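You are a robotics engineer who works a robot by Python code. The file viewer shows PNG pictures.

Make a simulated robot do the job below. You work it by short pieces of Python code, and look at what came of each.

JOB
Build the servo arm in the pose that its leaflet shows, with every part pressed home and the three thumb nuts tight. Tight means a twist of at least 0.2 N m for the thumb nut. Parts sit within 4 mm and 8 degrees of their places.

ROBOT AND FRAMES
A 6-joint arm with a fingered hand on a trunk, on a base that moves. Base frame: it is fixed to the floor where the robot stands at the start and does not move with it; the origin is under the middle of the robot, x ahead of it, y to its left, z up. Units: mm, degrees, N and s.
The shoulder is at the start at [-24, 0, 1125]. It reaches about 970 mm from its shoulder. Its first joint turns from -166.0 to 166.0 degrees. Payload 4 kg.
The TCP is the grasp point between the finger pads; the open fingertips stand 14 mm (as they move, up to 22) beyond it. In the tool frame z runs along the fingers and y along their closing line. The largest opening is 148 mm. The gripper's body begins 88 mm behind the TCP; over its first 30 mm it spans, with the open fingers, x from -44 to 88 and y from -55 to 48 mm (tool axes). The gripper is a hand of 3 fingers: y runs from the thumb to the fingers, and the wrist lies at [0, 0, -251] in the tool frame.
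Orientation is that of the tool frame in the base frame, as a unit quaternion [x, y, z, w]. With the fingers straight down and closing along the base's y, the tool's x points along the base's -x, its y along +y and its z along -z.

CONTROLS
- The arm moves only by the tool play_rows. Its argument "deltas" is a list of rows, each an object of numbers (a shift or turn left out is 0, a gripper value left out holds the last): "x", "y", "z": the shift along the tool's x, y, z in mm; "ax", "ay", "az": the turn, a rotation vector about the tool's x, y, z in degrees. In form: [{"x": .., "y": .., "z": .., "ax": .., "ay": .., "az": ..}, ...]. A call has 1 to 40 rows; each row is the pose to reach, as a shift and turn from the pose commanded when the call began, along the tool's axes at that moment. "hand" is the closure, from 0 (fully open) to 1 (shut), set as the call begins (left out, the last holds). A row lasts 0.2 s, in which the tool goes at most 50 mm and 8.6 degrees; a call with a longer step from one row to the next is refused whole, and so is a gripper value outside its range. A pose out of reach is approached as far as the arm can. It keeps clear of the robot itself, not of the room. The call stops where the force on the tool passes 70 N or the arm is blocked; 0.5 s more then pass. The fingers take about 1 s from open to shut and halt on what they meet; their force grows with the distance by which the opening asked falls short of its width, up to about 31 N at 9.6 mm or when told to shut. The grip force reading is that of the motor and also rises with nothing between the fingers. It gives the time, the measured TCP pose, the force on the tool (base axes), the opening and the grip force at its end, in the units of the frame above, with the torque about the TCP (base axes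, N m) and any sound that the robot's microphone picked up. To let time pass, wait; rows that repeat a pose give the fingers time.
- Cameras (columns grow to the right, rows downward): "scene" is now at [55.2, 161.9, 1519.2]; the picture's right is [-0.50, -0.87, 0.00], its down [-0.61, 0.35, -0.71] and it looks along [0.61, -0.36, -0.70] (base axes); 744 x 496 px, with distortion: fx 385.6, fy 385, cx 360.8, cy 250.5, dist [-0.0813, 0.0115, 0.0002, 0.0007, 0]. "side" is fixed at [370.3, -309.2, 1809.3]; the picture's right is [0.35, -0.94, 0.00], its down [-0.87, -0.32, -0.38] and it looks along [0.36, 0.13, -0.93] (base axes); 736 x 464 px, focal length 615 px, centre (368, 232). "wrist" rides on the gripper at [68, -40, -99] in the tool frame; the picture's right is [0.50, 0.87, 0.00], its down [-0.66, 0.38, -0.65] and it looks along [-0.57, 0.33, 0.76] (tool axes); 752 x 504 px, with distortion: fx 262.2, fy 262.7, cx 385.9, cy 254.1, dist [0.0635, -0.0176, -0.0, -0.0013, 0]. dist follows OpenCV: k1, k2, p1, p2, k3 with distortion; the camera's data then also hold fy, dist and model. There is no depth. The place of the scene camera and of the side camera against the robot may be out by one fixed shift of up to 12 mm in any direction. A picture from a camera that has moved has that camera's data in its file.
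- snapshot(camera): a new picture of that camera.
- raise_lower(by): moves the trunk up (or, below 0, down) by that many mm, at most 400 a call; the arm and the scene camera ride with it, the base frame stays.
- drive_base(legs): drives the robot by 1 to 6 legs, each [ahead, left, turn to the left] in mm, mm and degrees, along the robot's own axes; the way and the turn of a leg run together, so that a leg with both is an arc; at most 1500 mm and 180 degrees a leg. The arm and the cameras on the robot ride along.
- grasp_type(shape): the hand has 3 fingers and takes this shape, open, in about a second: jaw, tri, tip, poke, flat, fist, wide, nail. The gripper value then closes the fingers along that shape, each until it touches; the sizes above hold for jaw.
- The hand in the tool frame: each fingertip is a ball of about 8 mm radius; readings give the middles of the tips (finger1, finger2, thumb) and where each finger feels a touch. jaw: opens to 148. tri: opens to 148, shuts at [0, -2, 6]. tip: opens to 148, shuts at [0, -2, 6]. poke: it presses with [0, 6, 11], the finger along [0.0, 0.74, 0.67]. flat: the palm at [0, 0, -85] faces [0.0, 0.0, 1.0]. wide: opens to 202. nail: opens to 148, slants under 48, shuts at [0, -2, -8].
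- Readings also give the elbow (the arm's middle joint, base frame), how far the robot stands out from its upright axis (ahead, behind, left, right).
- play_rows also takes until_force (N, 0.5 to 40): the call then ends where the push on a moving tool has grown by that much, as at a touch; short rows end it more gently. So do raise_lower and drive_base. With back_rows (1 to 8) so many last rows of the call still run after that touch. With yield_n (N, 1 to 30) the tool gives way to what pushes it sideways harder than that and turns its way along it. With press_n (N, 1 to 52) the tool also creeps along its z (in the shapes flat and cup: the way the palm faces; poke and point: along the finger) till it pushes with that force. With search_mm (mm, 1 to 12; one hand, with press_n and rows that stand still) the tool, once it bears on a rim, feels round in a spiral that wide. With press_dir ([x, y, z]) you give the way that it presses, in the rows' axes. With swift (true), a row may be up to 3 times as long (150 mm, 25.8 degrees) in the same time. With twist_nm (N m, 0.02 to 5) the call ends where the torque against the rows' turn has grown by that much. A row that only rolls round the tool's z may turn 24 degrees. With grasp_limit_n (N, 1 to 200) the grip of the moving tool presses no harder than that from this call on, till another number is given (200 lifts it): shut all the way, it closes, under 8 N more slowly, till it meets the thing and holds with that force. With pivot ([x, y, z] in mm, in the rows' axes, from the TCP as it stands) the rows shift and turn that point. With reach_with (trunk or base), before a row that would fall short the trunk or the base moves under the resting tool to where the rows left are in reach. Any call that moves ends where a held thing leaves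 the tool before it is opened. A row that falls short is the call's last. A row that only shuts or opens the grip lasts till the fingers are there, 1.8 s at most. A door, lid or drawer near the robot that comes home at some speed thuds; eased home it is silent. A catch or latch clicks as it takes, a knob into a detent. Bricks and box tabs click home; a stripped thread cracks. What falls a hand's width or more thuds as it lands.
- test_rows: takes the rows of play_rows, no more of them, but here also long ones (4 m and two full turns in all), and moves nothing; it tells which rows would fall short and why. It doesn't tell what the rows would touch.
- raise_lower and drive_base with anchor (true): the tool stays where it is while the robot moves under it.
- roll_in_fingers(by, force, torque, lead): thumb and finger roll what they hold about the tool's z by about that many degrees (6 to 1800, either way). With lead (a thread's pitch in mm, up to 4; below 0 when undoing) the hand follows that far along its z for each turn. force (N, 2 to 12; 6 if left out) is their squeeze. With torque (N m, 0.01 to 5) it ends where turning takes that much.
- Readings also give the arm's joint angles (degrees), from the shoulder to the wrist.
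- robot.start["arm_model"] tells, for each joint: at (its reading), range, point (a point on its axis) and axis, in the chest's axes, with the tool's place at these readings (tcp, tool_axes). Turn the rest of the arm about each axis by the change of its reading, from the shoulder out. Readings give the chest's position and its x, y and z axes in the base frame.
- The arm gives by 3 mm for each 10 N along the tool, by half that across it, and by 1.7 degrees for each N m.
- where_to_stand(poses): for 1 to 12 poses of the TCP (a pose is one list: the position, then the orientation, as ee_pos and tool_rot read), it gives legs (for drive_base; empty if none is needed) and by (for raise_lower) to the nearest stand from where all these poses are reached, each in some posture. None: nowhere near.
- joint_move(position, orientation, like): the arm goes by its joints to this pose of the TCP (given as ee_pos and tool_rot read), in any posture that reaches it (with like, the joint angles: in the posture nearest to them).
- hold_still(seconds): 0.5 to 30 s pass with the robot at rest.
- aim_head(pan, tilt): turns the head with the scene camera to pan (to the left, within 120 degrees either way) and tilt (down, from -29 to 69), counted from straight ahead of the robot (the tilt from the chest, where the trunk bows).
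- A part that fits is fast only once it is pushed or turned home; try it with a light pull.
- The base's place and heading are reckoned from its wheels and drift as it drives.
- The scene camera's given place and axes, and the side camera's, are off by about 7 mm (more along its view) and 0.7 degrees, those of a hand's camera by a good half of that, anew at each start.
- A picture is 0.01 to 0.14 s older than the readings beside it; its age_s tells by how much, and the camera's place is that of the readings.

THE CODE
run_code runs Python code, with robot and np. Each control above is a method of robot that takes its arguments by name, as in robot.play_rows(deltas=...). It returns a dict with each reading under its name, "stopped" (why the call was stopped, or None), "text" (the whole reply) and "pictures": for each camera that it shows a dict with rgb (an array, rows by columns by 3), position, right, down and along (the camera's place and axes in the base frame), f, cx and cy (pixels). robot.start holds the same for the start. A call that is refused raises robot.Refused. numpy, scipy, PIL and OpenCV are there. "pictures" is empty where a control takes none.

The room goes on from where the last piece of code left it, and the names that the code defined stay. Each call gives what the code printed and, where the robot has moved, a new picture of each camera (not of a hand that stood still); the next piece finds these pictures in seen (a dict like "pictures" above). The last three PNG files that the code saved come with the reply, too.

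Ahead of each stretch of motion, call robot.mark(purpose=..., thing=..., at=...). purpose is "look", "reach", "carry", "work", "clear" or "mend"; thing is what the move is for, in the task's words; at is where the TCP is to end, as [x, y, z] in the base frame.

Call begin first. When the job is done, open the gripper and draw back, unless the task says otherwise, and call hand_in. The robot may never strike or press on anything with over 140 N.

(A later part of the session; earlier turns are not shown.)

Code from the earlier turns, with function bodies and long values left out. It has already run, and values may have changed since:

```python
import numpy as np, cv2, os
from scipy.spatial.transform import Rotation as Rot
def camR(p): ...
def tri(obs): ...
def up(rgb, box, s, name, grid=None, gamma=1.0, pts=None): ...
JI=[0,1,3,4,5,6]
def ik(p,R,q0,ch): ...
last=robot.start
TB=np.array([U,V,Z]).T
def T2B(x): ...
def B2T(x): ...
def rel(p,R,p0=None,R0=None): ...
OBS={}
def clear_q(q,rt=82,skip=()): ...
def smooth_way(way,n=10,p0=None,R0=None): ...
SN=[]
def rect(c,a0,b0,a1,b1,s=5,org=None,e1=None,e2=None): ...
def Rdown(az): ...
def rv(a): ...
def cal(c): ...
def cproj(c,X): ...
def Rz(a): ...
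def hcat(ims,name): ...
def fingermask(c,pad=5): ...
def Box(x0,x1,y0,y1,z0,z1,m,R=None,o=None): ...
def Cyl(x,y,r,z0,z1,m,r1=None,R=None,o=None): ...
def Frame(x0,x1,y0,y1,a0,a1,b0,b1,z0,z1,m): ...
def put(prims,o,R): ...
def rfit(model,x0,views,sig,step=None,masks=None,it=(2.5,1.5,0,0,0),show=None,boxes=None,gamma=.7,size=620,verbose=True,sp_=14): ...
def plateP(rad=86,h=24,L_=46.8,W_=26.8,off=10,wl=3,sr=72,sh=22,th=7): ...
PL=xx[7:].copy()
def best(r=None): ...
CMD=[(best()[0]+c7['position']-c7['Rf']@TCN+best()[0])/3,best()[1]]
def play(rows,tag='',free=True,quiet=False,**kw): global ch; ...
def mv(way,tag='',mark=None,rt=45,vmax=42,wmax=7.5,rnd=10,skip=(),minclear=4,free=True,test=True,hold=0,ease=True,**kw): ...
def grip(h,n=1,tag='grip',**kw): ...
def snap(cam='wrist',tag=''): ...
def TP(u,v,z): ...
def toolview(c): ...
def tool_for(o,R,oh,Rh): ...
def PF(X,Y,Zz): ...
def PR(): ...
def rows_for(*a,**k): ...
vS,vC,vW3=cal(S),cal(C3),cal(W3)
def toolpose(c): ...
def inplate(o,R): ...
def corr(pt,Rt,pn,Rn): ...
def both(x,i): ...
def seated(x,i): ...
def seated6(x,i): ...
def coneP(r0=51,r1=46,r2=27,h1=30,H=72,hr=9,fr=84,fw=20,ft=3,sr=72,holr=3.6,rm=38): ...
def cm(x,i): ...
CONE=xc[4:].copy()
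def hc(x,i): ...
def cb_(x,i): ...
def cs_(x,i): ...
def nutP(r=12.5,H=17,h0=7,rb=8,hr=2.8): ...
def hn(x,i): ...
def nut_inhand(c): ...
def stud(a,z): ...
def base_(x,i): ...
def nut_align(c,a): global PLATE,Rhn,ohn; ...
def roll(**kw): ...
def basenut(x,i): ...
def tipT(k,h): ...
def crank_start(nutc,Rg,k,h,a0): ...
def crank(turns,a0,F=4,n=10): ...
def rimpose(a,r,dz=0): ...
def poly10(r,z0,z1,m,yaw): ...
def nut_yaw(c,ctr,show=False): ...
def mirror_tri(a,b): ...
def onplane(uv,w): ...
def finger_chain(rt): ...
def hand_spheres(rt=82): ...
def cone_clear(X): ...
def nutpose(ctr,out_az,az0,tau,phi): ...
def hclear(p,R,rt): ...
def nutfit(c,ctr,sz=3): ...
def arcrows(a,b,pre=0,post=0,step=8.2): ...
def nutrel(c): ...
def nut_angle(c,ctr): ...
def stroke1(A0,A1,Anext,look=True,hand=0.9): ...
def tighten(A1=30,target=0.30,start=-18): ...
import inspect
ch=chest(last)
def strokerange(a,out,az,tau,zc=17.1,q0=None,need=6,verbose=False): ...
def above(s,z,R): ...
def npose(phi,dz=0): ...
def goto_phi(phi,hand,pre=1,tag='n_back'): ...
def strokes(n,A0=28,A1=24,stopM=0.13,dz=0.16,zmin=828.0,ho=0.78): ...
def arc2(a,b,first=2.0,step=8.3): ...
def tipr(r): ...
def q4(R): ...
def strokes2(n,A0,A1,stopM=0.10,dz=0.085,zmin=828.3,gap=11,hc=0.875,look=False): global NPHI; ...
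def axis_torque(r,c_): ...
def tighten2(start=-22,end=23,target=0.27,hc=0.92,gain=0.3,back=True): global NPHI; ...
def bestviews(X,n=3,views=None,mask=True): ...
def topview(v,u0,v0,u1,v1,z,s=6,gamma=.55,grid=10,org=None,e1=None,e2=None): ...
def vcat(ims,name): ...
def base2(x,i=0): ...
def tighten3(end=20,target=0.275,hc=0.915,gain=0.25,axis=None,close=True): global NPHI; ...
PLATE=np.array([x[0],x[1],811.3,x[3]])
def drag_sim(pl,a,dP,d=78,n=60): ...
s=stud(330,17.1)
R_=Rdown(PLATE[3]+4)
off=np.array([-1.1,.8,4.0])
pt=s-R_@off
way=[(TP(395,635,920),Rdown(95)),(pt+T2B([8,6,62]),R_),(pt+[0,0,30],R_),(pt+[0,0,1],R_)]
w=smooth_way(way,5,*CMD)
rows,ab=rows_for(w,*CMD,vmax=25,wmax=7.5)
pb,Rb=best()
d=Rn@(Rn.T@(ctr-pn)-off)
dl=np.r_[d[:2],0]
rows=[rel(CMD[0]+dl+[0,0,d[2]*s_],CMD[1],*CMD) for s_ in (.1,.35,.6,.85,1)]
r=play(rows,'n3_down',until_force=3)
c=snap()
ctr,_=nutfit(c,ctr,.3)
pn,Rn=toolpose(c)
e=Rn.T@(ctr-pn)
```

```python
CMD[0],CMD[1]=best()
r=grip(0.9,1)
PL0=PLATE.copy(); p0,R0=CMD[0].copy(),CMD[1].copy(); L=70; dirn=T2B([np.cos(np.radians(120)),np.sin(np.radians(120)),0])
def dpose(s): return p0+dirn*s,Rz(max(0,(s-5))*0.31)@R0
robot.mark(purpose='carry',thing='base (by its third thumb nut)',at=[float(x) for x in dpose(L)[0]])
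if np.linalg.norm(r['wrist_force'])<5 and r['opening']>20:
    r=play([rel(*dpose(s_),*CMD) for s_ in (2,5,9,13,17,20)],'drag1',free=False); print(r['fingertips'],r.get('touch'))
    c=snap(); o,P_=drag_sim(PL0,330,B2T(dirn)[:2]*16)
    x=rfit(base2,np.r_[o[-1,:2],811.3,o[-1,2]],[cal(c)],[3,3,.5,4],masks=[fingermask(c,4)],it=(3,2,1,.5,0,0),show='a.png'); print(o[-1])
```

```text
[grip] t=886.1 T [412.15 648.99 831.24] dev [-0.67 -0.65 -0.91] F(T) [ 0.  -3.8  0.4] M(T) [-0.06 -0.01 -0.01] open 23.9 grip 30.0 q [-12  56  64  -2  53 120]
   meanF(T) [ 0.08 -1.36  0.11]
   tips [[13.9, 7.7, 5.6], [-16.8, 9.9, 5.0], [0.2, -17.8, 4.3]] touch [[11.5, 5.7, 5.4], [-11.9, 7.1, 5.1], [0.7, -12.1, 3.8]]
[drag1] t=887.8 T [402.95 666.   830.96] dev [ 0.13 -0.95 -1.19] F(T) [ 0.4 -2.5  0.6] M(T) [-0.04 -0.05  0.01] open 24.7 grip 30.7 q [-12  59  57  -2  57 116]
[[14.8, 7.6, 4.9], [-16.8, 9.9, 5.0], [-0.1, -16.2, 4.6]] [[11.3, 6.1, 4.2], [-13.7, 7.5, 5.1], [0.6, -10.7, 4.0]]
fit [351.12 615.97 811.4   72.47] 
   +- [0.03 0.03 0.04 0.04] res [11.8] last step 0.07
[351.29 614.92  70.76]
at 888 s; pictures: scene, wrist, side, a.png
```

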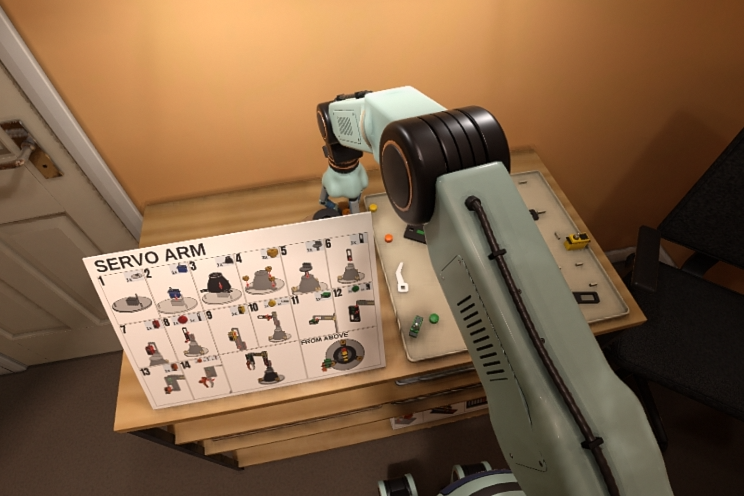

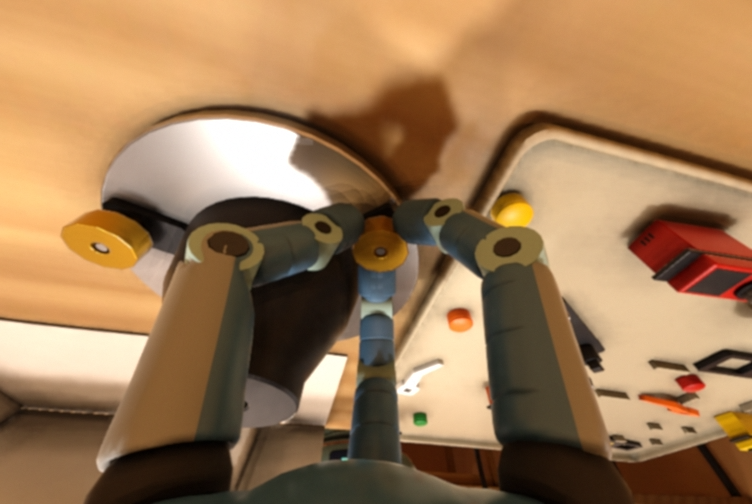

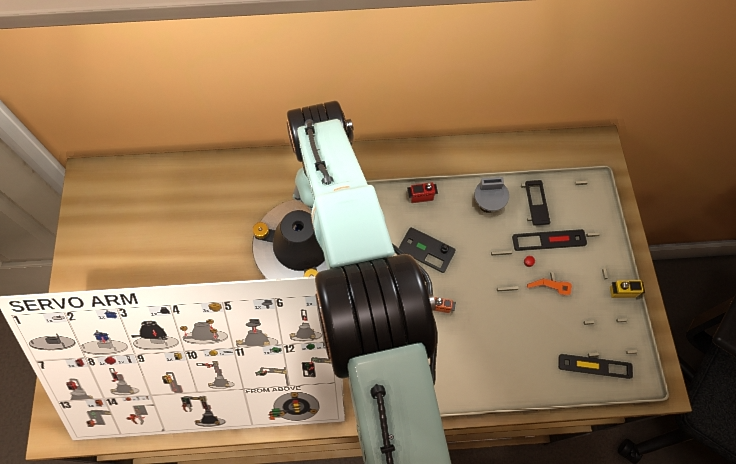

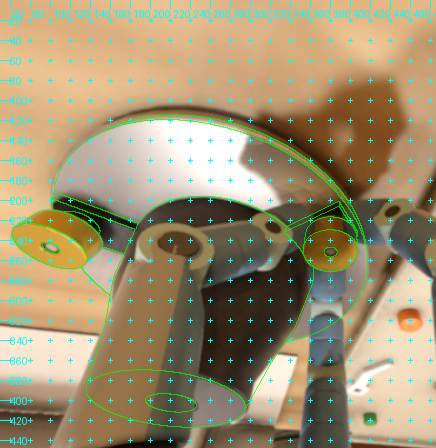

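```python
def dpose(s): return p0+dirn*s,Rz(4.65+(s-20)*0.35)@R0
r=play([rel(*dpose(s_),*CMD) for s_ in (23,28,34,41,48,55,60,64,66)],'drag2',free=False); print(r['fingertips'],r.get('touch'))
c=snap(); x=rfit(base2,np.array([343.4,643.7,811.3,89]),[cal(c)],[3,3,.5,4],masks=[fingermask(c,4)],it=(3,2,1,.5,0,0))
PLATE=np.array([x[0],x[1],811.3,x[3]]); OBS['cone']=(PF(0,0,37),TB,np.array([24.,24,38]))
if abs(x[3]-89)<4:
    p,R=CMD[0].copy(),CMD[1].copy()
    robot.mark(purpose='clear',thing='base',at=[float(x) for x in p+T2B([8,0,55])])
    r=play([{'x':0.}]+[rel(p+T2B([u,-.5*u,z]),R,*CMD) for u,z in ((0,5),(0,16),(2,34),(8,55))],'n3_rel',hand=0.72)
    c=snap(); x=rfit(base2,PLATE,[cal(c)],[3,3,.5,4],masks=[fingermask(c,4)],it=(2,1,.5,0,0),show='a.png')
    PLATE=np.array([x[0],x[1],811.3,x[3]])
```

```text
[drag2] t=890.1 T [378.87 703.95 830.57] dev [-0.95 -2.84 -1.57] F(T) [ 0.5 -5.8  1.1] M(T) [-0.1  -0.04 -0.09] open 24.3 grip 31.4 q [-14  70  34  -2  69 101]
[[13.3, 8.1, 4.3], [-19.4, 8.7, 6.2], [-0.5, -14.6, 3.6]] [[8.4, 5.8, 3.7], [-14.7, 8.2, 5.0], [-2.0, -10.2, 2.8]]
fit [344.48 640.43 810.97  88.42] 
   +- [0.04 0.04 0.06 0.06] res [9.1] last step 0.11
[n3_rel] t=892.6 T [386.38 702.75 887.58] dev [-1.44 -0.04  0.43] F(T) [0.1 0.5 0.3] M(T) [ 0.   -0.02  0.  ] open 41.3 grip 0.1 q [-13  64  37  -2  72 100]
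fit [345.59 638.77 811.66  90.08] 
   +- [0.02 0.03 0.04 0.03] res [12.4] last step 0.06
at 893 s; pictures: scene, wrist, side, a.png
```

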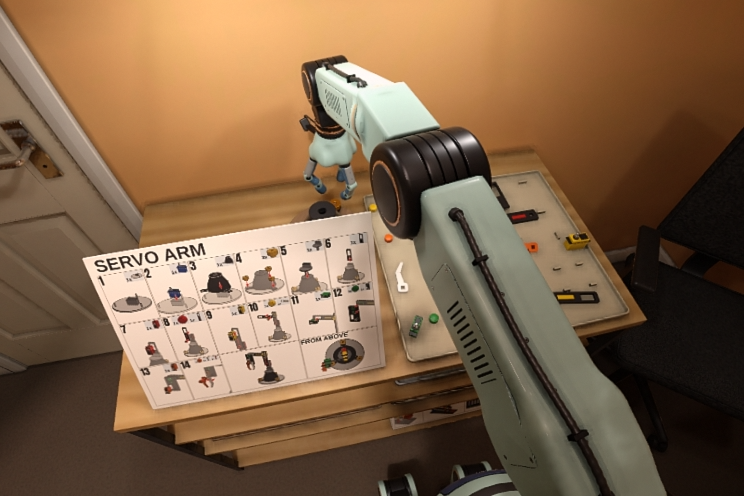

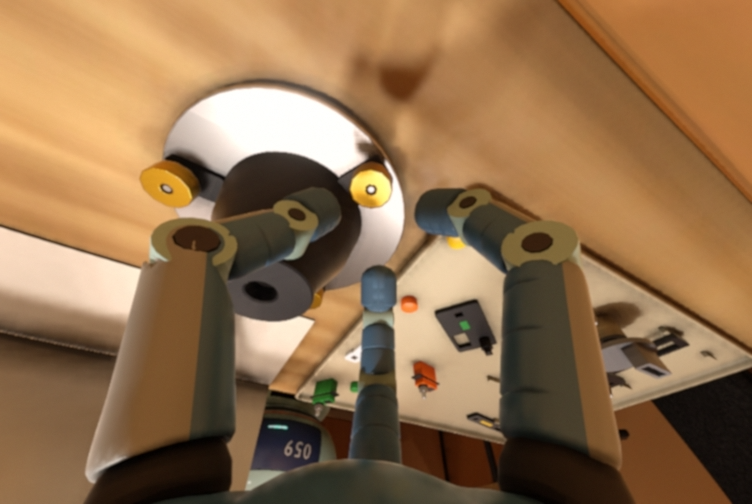

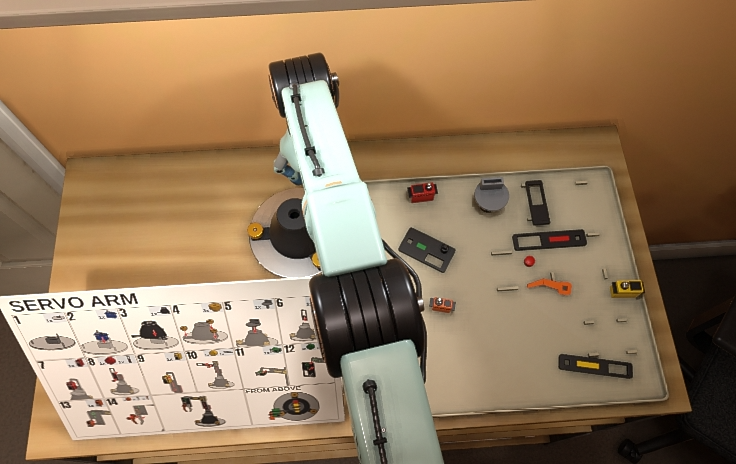

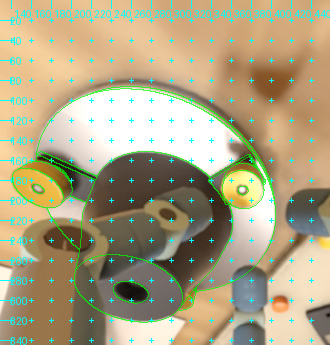

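```python
cs=snap('side'); cc=snap('scene')
def crop(v,X,half,s,gamma=.7):
    uv=cproj(v,X)[0]; return up(v['rgb'],(uv[0]-half,uv[1]-half,uv[0]+half,uv[1]+half),s,None,grid=10,gamma=gamma)
X=TP(690,668,845)
vS2=dict(vS); vS2['rgb']=cs['rgb']
hcat([crop(vS2,X,32,9),crop(cal(c),X,45,6.4),crop(cal(SN[23]),X,45,6.4)],'a.png')
print([(s['id'],s.get('tag'),s.get('cam')) for s in SN[:16]])
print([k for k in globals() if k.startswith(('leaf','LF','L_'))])
```

```text
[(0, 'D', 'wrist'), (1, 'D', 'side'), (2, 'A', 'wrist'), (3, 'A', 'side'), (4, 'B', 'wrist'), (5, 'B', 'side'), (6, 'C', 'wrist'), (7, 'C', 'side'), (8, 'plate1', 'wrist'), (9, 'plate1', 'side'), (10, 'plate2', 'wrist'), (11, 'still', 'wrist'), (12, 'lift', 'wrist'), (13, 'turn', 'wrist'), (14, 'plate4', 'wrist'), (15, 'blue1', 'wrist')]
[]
at 893 s; pictures: a.png
```

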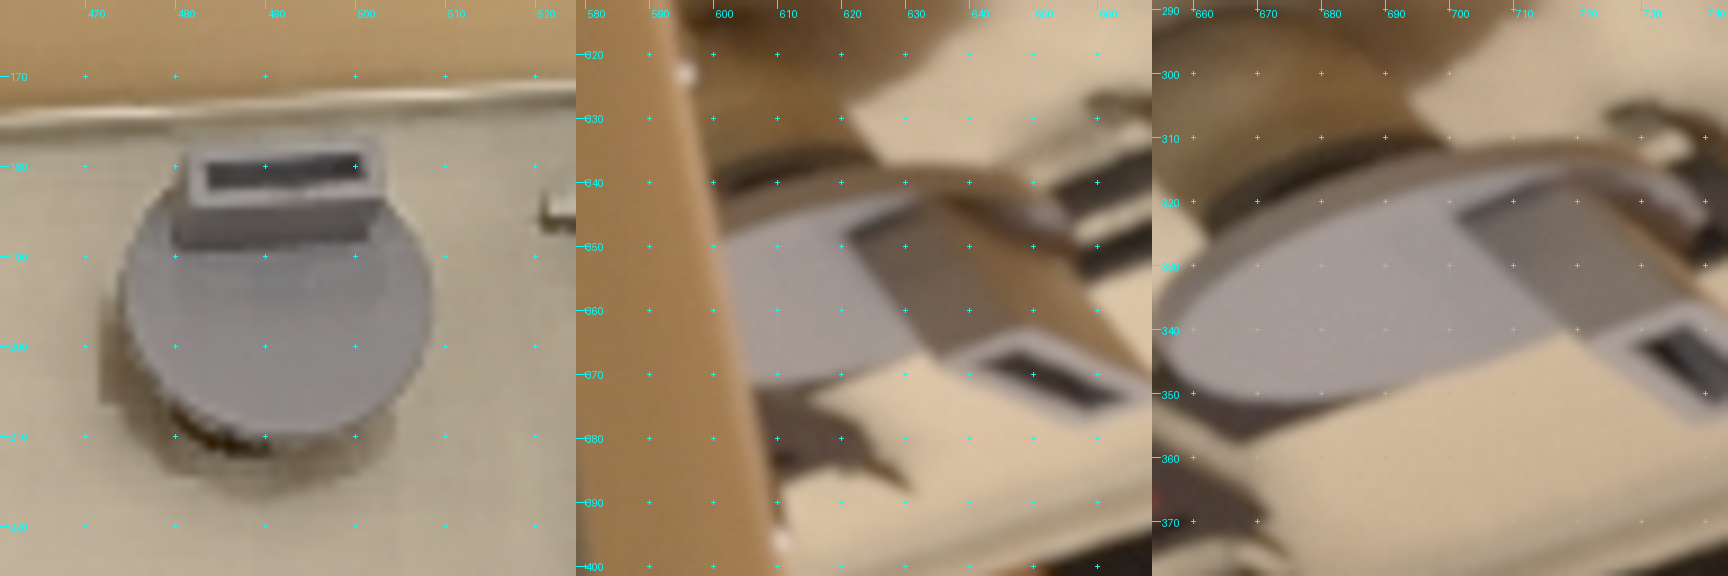

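```python
Xs,res=tri([(vS2,(492.3,180.5)),(cal(c),(652.5,371)),(cal(SN[23]),(735.5,346))]); print(B2T(Xs),res)
def turnP(rad=30,th=4,yo=16.5,bl=38,bw=12.5,bh=20,sl=30.8,sw=5.4,sr=8,sL=36):
    return [Cyl(0,0,rad,-th,0,'d'),Cyl(0,0,sr,-th-sL,-th,'s')]+Frame(-bl/2,bl/2,yo-bw/2,yo+bw/2,-sl/2,sl/2,yo-sw/2,yo+sw/2,0,bh,'b')
xt=B2T(Xs)
def tm(x,i): return put(turnP(*x[4:12]),T2B(x[:3]),TB@Rz(x[3]))
x0=np.r_[xt[0],xt[1]-16.5,xt[2]-20,0,30,4,16.5,38,12.5,20,30.8,5.4]
xT=rfit(tm,x0,[vS2,cal(c),cal(SN[23])],[3,3,3,3,1,1,2,2,2,3,.3,.5],masks=[None,fingermask(c,3),None],it=(2,1.5,1,.5,0,0),show='a.png')
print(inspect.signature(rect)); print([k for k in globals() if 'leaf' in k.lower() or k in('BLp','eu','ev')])
```

```text
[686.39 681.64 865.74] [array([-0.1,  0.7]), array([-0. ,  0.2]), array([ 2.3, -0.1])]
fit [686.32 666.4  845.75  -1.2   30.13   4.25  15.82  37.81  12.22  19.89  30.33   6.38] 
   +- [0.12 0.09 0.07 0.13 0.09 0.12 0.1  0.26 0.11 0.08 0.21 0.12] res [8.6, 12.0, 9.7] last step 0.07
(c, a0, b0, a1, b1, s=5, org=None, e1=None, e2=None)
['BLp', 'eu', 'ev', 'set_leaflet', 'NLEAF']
at 893 s; pictures: a.png
```

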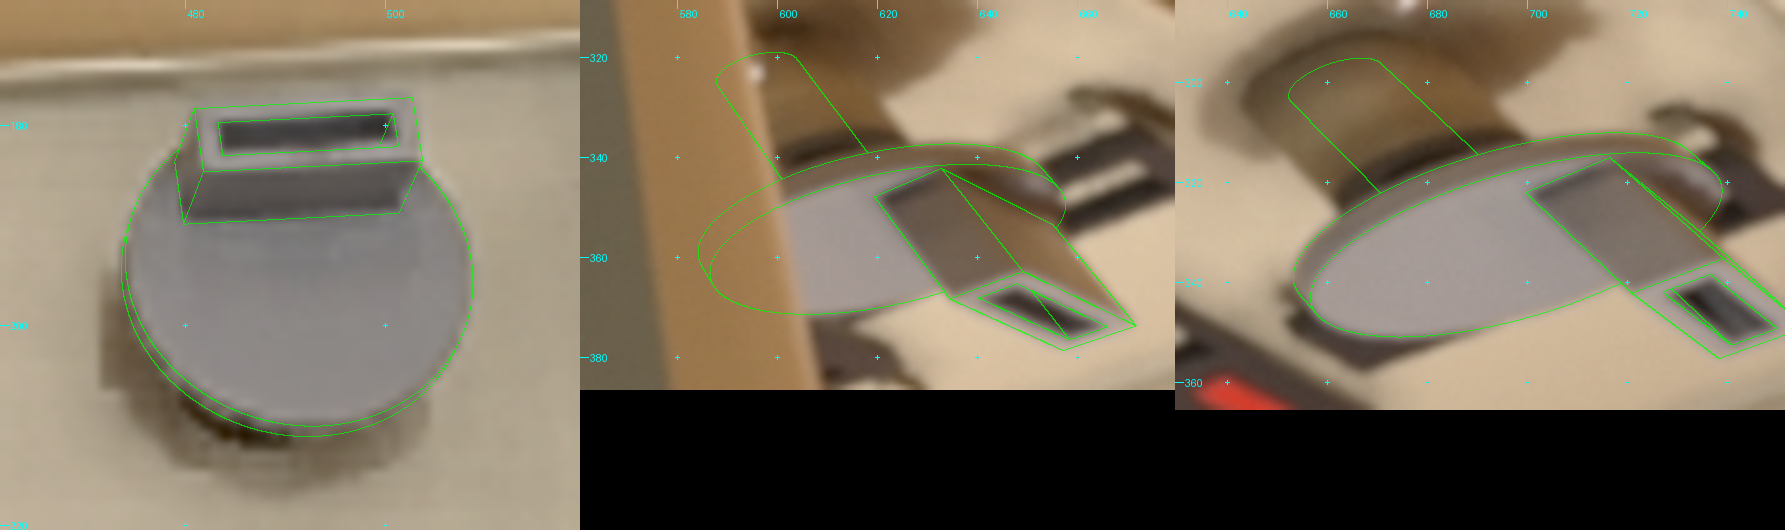

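```python
TT=xT[4:12].copy(); Rt=Rdown(88)
way=[(TP(410,690,925),Rdown(90)),(TP(640,668,930),Rt),(TP(686.3,666.4,915),Rt),(TP(686.3,666.4,888),Rt)]
mv(way,'to_turn',mark=('reach','turntable'),rt=47,hand=0.47,skip=('cone',),rnd=6,hold=1)
c=snap(); 
xT2=rfit(tm,xT,[cal(c),vS2],[2,2,1,2,.5,.5,.7,.7,.7,.7,.5,.7],masks=[fingermask(c,3),None],it=(1.5,1,.5,0,0),show='a.png')
```

```text
[to_turn] t=895.3 T [686.89 666.53 890.01] dev [0.59 0.13 2.01] F(T) [-0.7  1.1  0.1] M(T) [-0.02  0.01  0.02] open 78.3 grip 0.0 q [12 58 50  2 65 75]
fit [687.41 665.82 846.57   0.45  29.9    4.2   15.98  37.17  11.91  20.04  30.52   6.82] 
   +- [0.05 0.09 0.15 0.16 0.05 0.25 0.09 0.14 0.14 0.16 0.19 0.11] res [3.9, 9.7] last step 0.08
at 895 s; pictures: scene, wrist, side, a.png
```

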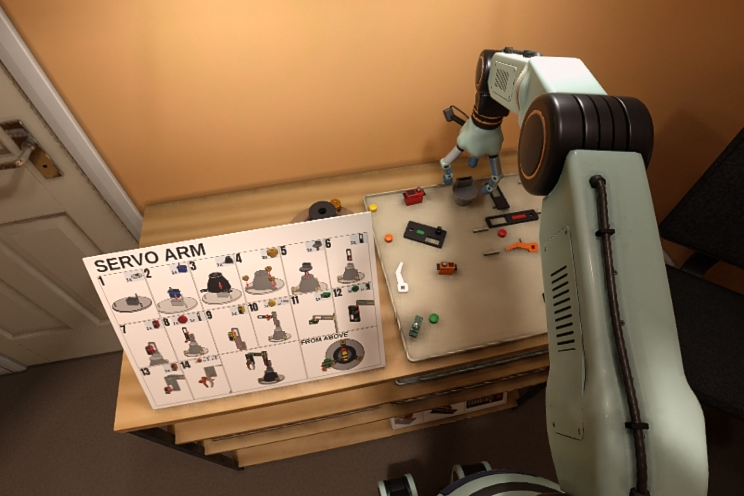

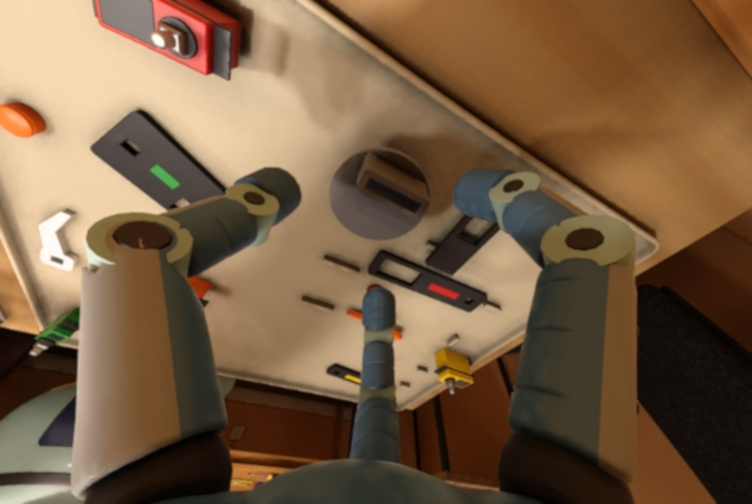

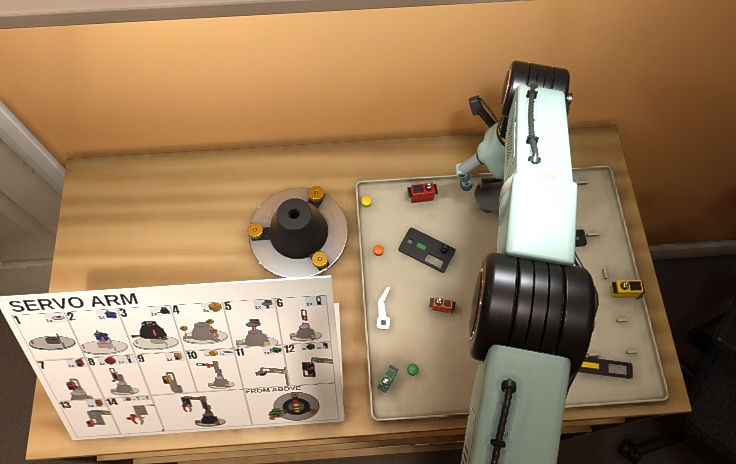

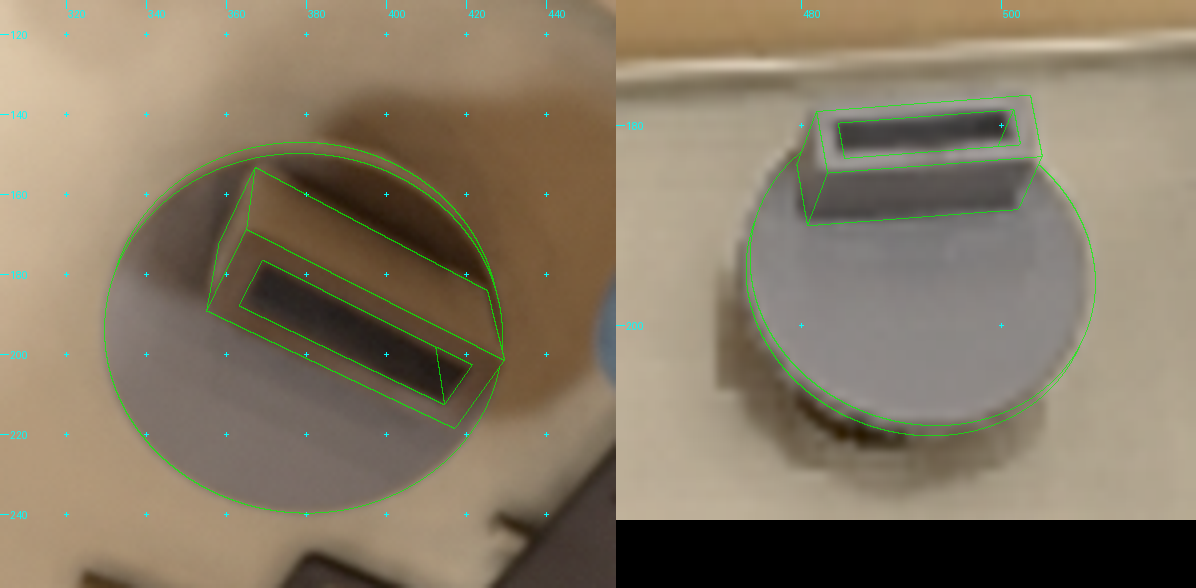

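```python
cT=c; TT=xT2[4:12].copy(); pn,Rn=toolpose(c)
pt=T2B(xT2[:3])+[0,0,-2.1+5.0]-Rt@[-.6,.4,0]
pc,Rc=corr(pt,Rt,pn,Rn)
rows=[rel(pc+[0,0,z],Rc,*CMD) for z in (32,20,10,3,0)]
r=play(rows,'turn_down',until_force=3)
c=snap(); f=lambda x,i:put(turnP(*TT),T2B(x[:3]),TB@Rz(x[3]))
x=rfit(f,xT2[:4],[cal(c)],[2,2,1,2],masks=[fingermask(c,3)],it=(1.5,1,.5,0,0)); pn,Rn=toolpose(c); print('disc top in tool',Rn.T@(T2B(x[:3])-pn))
```

```text
[turn_down] t=897.5 T [686.14 667.03 848.02] dev [-0.41  0.93  0.36] F(T) [-0.  -0.1  0.6] M(T) [-0.02 -0.01  0.  ] open 78.3 grip 0.1 q [12 61 50  2 62 75]
fit [686.71 666.7  846.7   -0.04] 
   +- [0.04 0.05 0.07 0.1 ] res [4.4] last step 0.11
disc top in tool [-0.85  0.56  1.48]
at 898 s; pictures: scene, wrist, side
```

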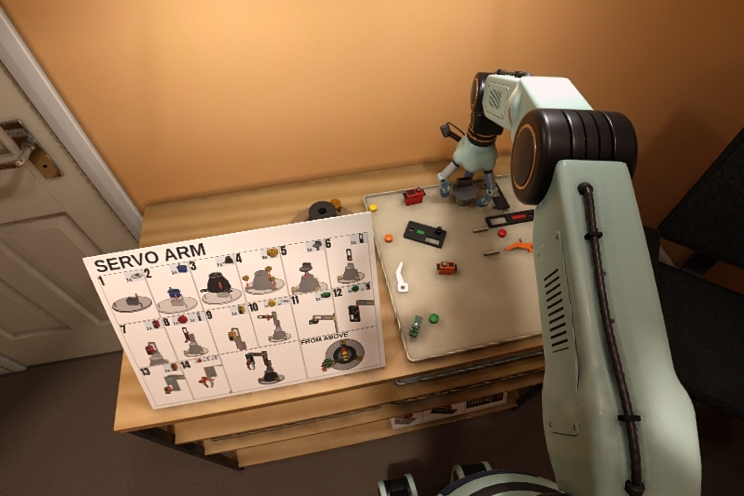

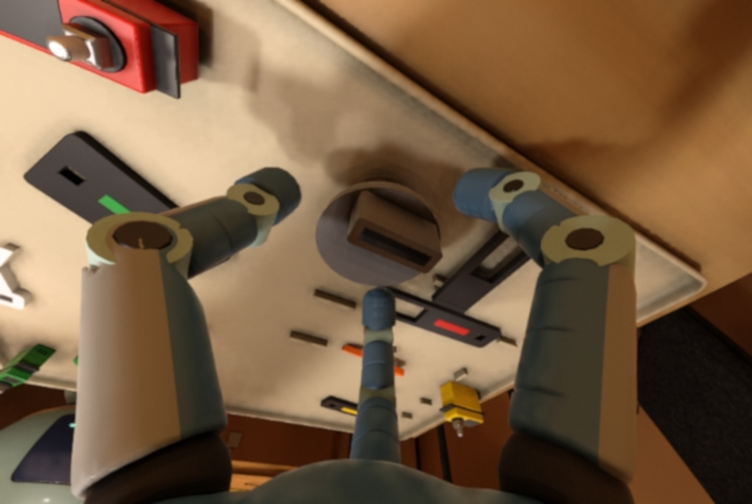

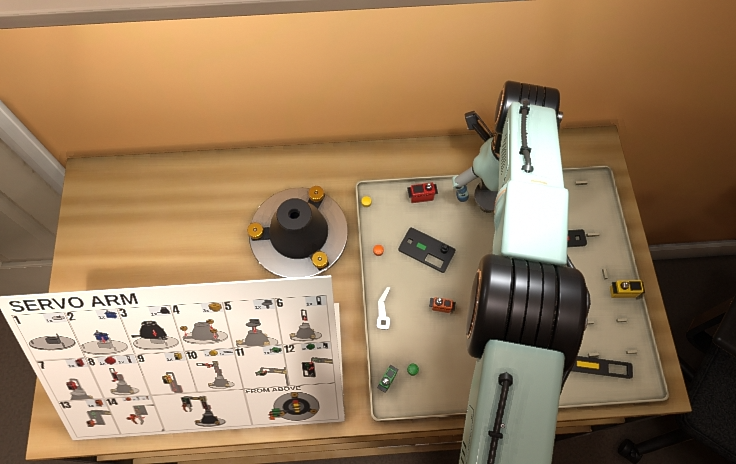

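```python
r=play([rel(CMD[0]+[0,0,1.4],CMD[1],*CMD)],'turn_up',quiet=True,free=False)
r=grip(0.665,1)
def ihm(P_):
    "model in the tool frame: x[:3] origin, x[3:6] turn added to R0"
    return lambda x,i,R0=None: put(P_,x[:3],rv(x[3:6])@ihm.R0)
def fit_inhand(c,P_,o0,R0,sig=(1.5,1.5,1.5,3,3,3),mask=None,it=(2,1.5,1,.5,0,0),show=None,pad=2):
    f=lambda x,i:put(P_,x[:3],rv(x[3:6])@R0)
    x=rfit(f,np.r_[o0,0,0,0],[toolview(c)],list(sig),step=[.25]*3+[.5]*3,masks=[fingermask(c,pad) if mask is None else mask],it=it,show=show)
    return x[:3],rv(x[3:6])@R0
c=snap(); pn,Rn=toolpose(c)
oh,Rh=fit_inhand(c,turnP(*TT),Rn.T@(T2B(x[:3])-pn),Rn.T@TB@Rz(x[3]),show='a.png')
```

```text
[grip] t=899.2 T [686.36 666.77 849.04] dev [-0.06  0.4  -0.13] F(T) [-0.8 -0.4  0.4] M(T) [ 0.03 -0.   -0.01] open 55.8 grip 20.9 q [12 61 50  2 62 75]
   meanF(T) [-0.02  0.09  0.  ]
   tips [[30.0, 16.4, 5.2], [-29.9, 18.5, 5.0], [0.1, -34.5, 4.9]] touch [[26.6, 15.0, 5.2], [-26.5, 15.1, 4.7], [-1.0, -28.8, 4.7]]
fit [-0.26  0.4   1.34  0.38 -0.21 -0.92] 
   +- [0.06 0.04 0.07 0.11 0.08 0.12] res [3.7] last step 0.04
at 899 s; pictures: scene, wrist, side, a.png
```

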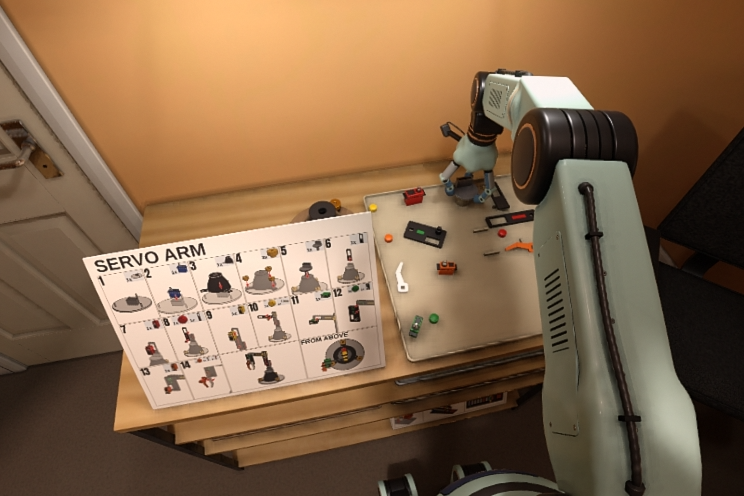

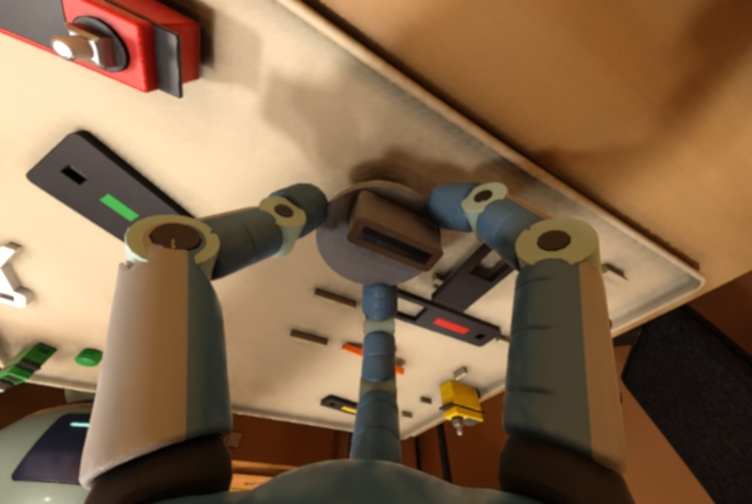

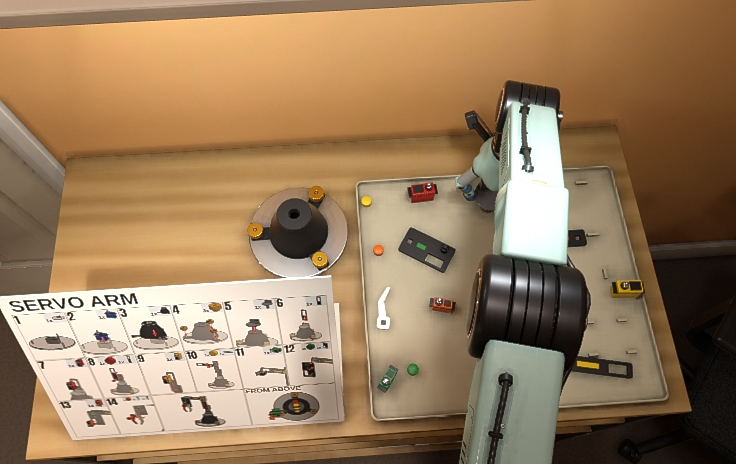

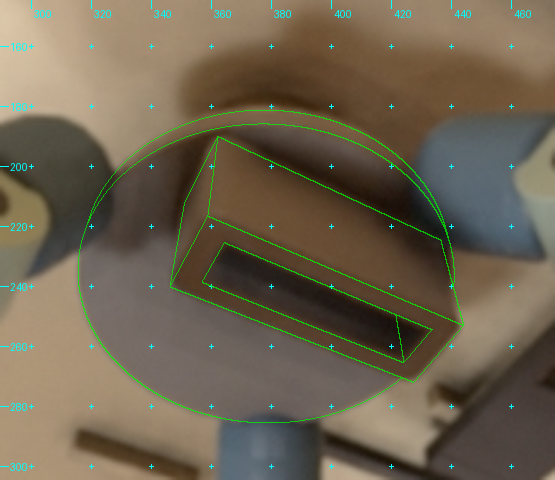

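```python
Rp=PR(); pt,Rt=tool_for(PF(0,0,0)+[0,0,131],Rp,oh,Rh); p0,R0=CMD[0].copy(),CMD[1].copy()
def slerpR(Ra,Rb,t): return rv(t*np.degrees(Rot.from_matrix(Rb@Ra.T).as_rotvec()))@Ra
way=[(p0+[0,0,30],R0),(p0+[0,0,75],R0),(TP(620,662,958),slerpR(R0,Rt,.15)),(pt+T2B([40,3,16]),Rt),(pt+[0,0,12],Rt),(pt,Rt)]
mv(way,'turn_carry',mark=('carry','turntable'),rt=36,skip=('cone',),rnd=5,hold=1,vmax=36)
c=snap(); cc=snap('scene'); cs=snap('side')
oh,Rh=fit_inhand(c,turnP(*TT),oh,Rh,show='a.png')
pn,Rn=toolpose(c); print(B2T(pn+Rn@oh))
vC2=dict(vC); vC2['rgb']=cc['rgb']; crop(vC2,pn-[0,0,25],30,10).save('b.png')
```

```text
[turn_carry] t=903.2 T [344.58 638.61 941.74] dev [-0.73  0.24 -1.9 ] F(T) [-0.1 -0.7 -0.8] M(T) [-0.01  0.03 -0.01] open 55.9 grip 19.6 q [-18  47  63  -3  63  18]
fit [-0.55 -0.02  1.32 -0.19  0.03  1.33] 
   +- [0.05 0.04 0.07 0.11 0.08 0.11] res [5.8] last step 0.04
[344.8  639.3  940.82]
at 903 s; pictures: scene, wrist, side, a.png, b.png
```

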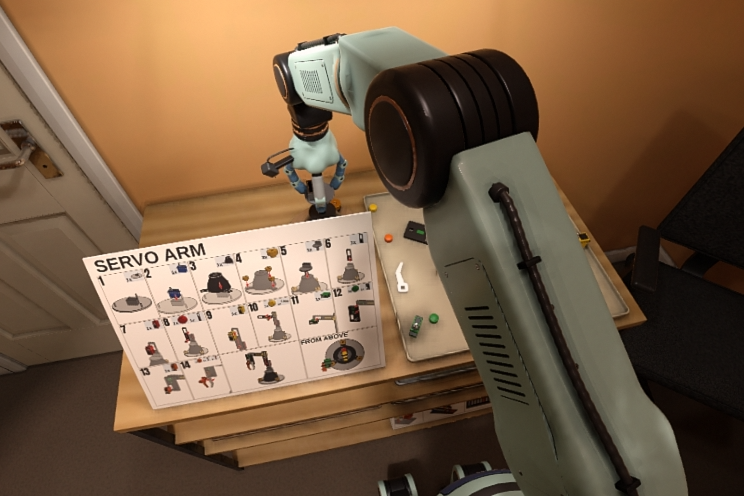

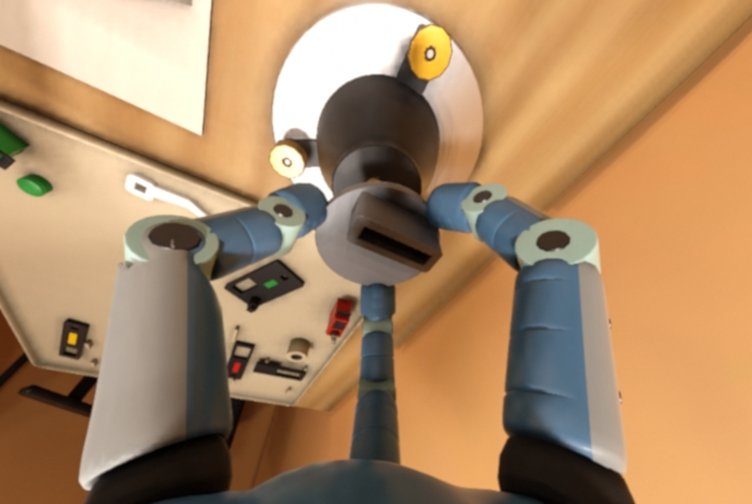

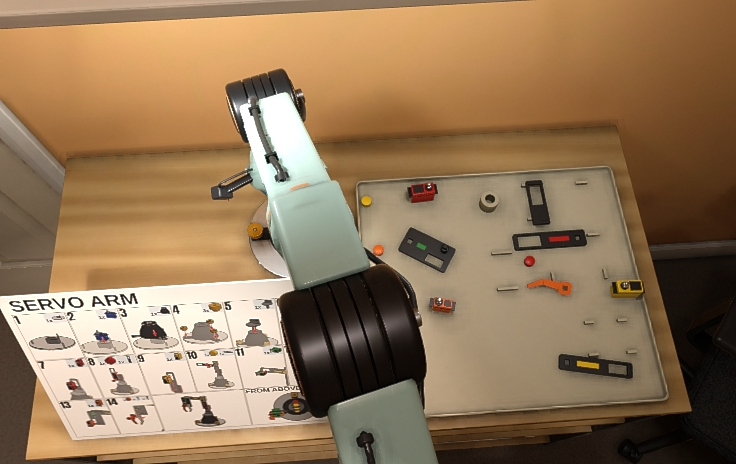

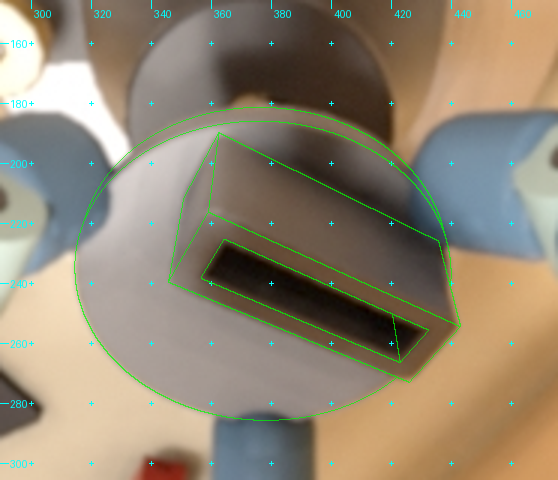

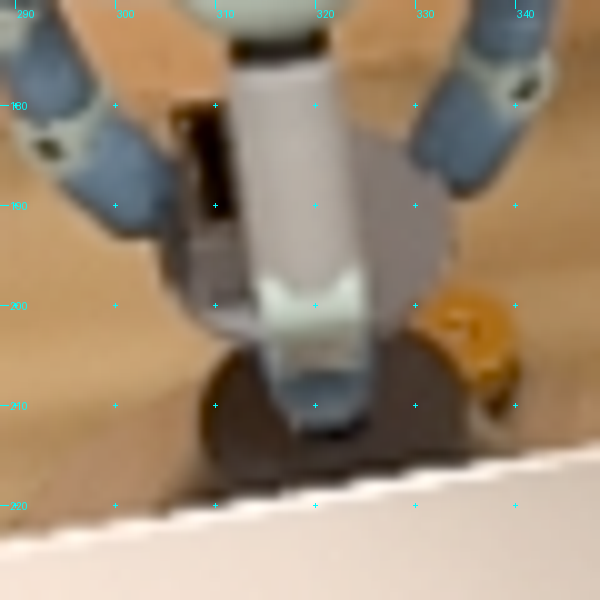

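```python
b=Box(0,1,0,2,0,3,'m'); print(type(b), b); cy=Cyl(0,0,1,0,2,'m'); print(type(cy), {k:(np.shape(v_) if hasattr(v_,'shape') else v_) for k,v_ in cy.items()} if isinstance(cy,dict) else [np.shape(t) for t in cy])
```

```text
<class 'dict'> {'t': 'b', 'lo': array([0., 0., 0.]), 'hi': array([1., 2., 3.]), 'm': 'm', 'R': array([[1., 0., 0.],
       [0., 1., 0.],
       [0., 0., 1.]]), 'o': array([0., 0., 0.])}
<class 'dict'> {'t': 'c', 'r': 1, 'r1': 1, 'lo': (3,), 'hi': (3,), 'm': 'm', 'R': (3, 3), 'o': (3,)}
at 903 s; pictures: none, as the robot has not moved
```

```python
def prim_pts(p):
    lo,hi=p['lo'],p['hi']
    if p['t']=='b': X=np.array([[a,b,c_] for a in (lo[0],hi[0]) for b in (lo[1],hi[1]) for c_ in (lo[2],hi[2])])
    else:
        cx,cy=(lo[:2]+hi[:2])/2; a=np.linspace(0,2*np.pi,24,endpoint=False)
        X=np.r_[np.c_[cx+p['r']*np.cos(a),cy+p['r']*np.sin(a),np.full(24,lo[2])],np.c_[cx+p['r1']*np.cos(a),cy+p['r1']*np.sin(a),np.full(24,hi[2])]]
    return p['o']+X@p['R'].T
def primmask(v,P_,base=None,pad=4):
    m=np.full(v['rgb'].shape[:2],255,np.uint8); 
    for p in P_:
        X=prim_pts(p); X=np.concatenate([X]+[X+(np.roll(X,k,0)-X)*t for k in (1,2,4) for t in (.25,.5,.75)]) if p['t']=='b' else X
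        Xc=(X-v['position'])@camR(v); X=X[(Xc[:,2]>8)&(np.hypot(Xc[:,0],Xc[:,1])<2.0*Xc[:,2])]
        if len(X)>2: cv2.fillConvexPoly(m,cv2.convexHull(np.round(cproj(v,X)).astype(np.int32)),0)
    m=cv2.erode(m,np.ones((2*pad+1,2*pad+1),np.uint8))
    return m if base is None else np.minimum(m,base)
print(Cyl(3,4,1,0,2,'m'))
m=primmask(toolview(c),put(turnP(*TT),oh,Rh),fingermask(c,4))
x=rfit(lambda x,i:put(plateP(*PL),T2B(x[:3]),TB@Rz(x[3]))+put(coneP(*CONE),T2B(x[:3]+np.r_[x[4:6],0]),TB@Rz(x[3]+90))+base2(x)[-9:],np.r_[PLATE,0,0],[cal(c)],[2,2,.5,2,.7,.7],masks=[m],it=(2,1,.5,0,0),show='a.png')
Rw=Rn@Rh; stem=pn+Rn@oh-Rw[:,2]*40; print('stem end',B2T(stem),'tilt',B2T(Rw[:,2]),'yaw',np.degrees(np.arctan2(*B2T(Rw[:,0])[1::-1])))
```

```text
{'t': 'c', 'r': 1, 'r1': 1, 'lo': array([-1., -1.,  0.]), 'hi': array([1., 1., 2.]), 'm': 'm', 'R': array([[1., 0., 0.],
       [0., 1., 0.],
       [0., 0., 1.]]), 'o': array([3., 4., 0.])}
fit [345.21 638.04 811.48  90.19   0.77   0.4 ] 
   +- [0.03 0.03 0.06 0.03 0.04 0.04] res [12.5] last step 0.03
stem end [344.84 639.46 900.82] tilt [-0. -0.  1.] yaw 88.79208559230294
at 903 s; pictures: a.png
```

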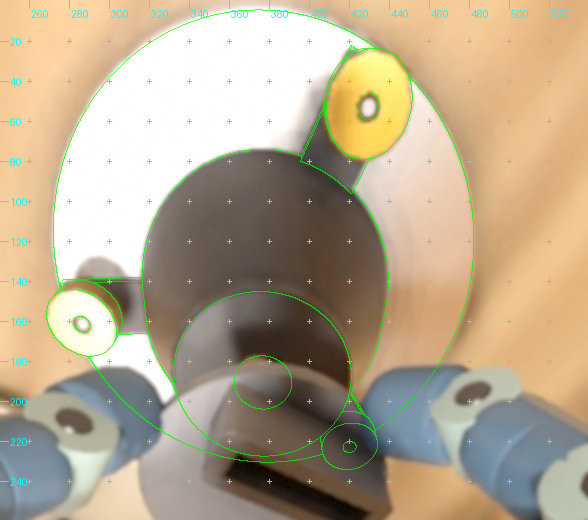

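```python
PLATE=np.array([345.5,638.2,811.3,90.2])
pt,Rt=tool_for(PF(0,0,0)+[0,0,127],PR(),oh,Rh); pc,Rc=corr(pt,Rt,pn,Rn)
rows=[rel(pc-[0,0,z],Rc,*CMD) for z in (0,4,8,11,14,18,23,28,32,35,37,39,41,42.5,44,45.5,47,48.5)]
r=play(rows,'turn_in',free=False,until_force=3)
c=snap(); oh2,Rh2=fit_inhand(c,turnP(*TT),oh,Rh); pn,Rn=toolpose(c); print('disc top',B2T(pn+Rn@oh2))
```

```text
[turn_in] t=906.9 T [345.29 637.7  897.5 ] dev [-0.51  0.37  5.45] F(T) [-1.1  0.2  0.8] M(T) [-0.04  0.02  0.01] open 55.9 grip 19.9 q [-18  50  65  -3  58  16]
   STOP: stopped in row 16: the force on the tool changed by as much as was asked; the commanded pose now lies on the row's line, as far along as the tool got
fit [-0.35 -0.18  1.05  0.23  0.48 -0.16] 
   +- [0.06 0.04 0.08 0.12 0.09 0.12] res [5.4] last step 0.13
disc top [345.47 638.   896.91]
at 907 s; pictures: scene, wrist, side
```

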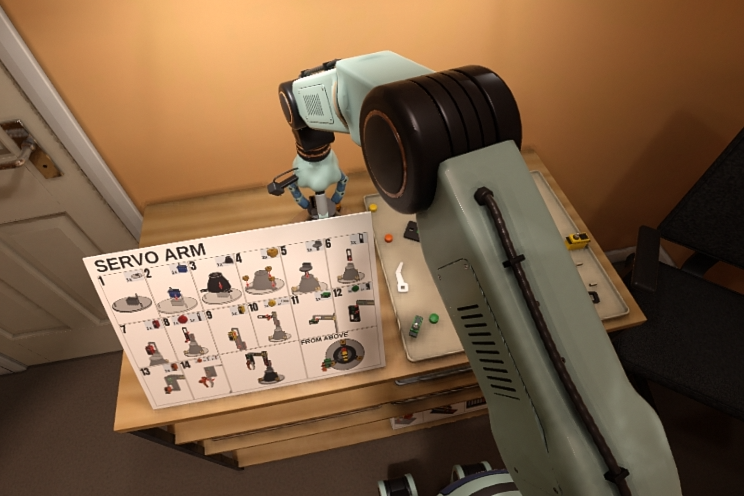

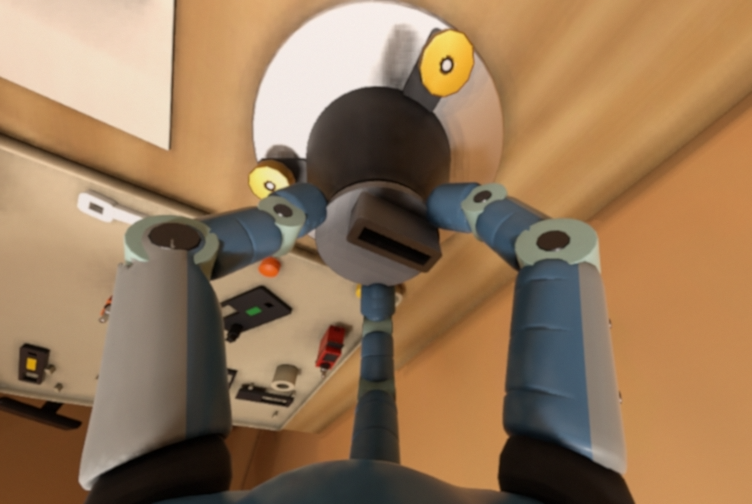

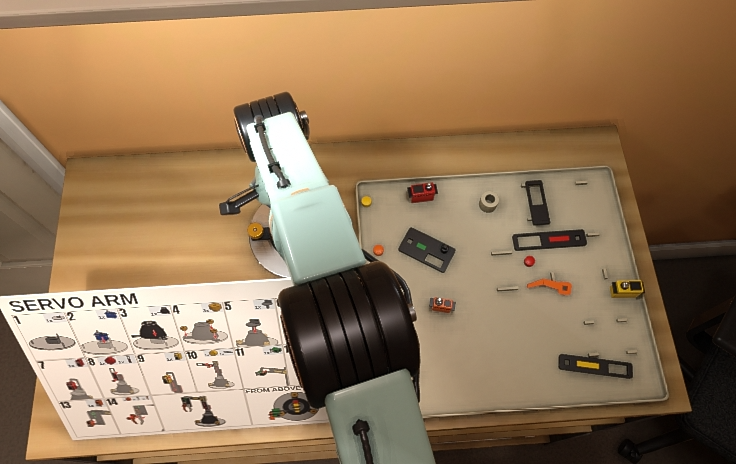

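```python
def wiggle(rad,n=7,yaw=1.5,F=2,ph=0,tag='wiggle',center=True):
    rows=[dict(x=float(rad*np.cos(ph+2*np.pi*k/(n-1))),y=float(rad*np.sin(ph+2*np.pi*k/(n-1))),az=float(yaw*np.sin(4*np.pi*k/(n-1)+.8))) for k in range(n)]
    if center: rows+=[dict(x=0.)]
    p0=best()[0]; r=play(rows,tag,free=False,press_n=F); d=CMD[1].T@(best()[0]-p0); print('   went',d.round(1)); return d[2],r
robot.mark(purpose='work',thing='turntable',at=[float(x) for x in CMD[0]-[0,0,6]])
d,r=wiggle(1.0)
```

```text
[wiggle] t=909.0 T [345.52 637.3  899.33] dev [ 0.06 -0.37  2.07] F(T) [-0.3 -1.8  5.3] M(T) [-0.04 -0.02  0.01] open 45.4 grip 1.5 q [-18  50  64  -2  59  17]
   SOUND snap
   went [-0.2 -0.4 -1.8]
at 909 s; pictures: scene, wrist, side
```

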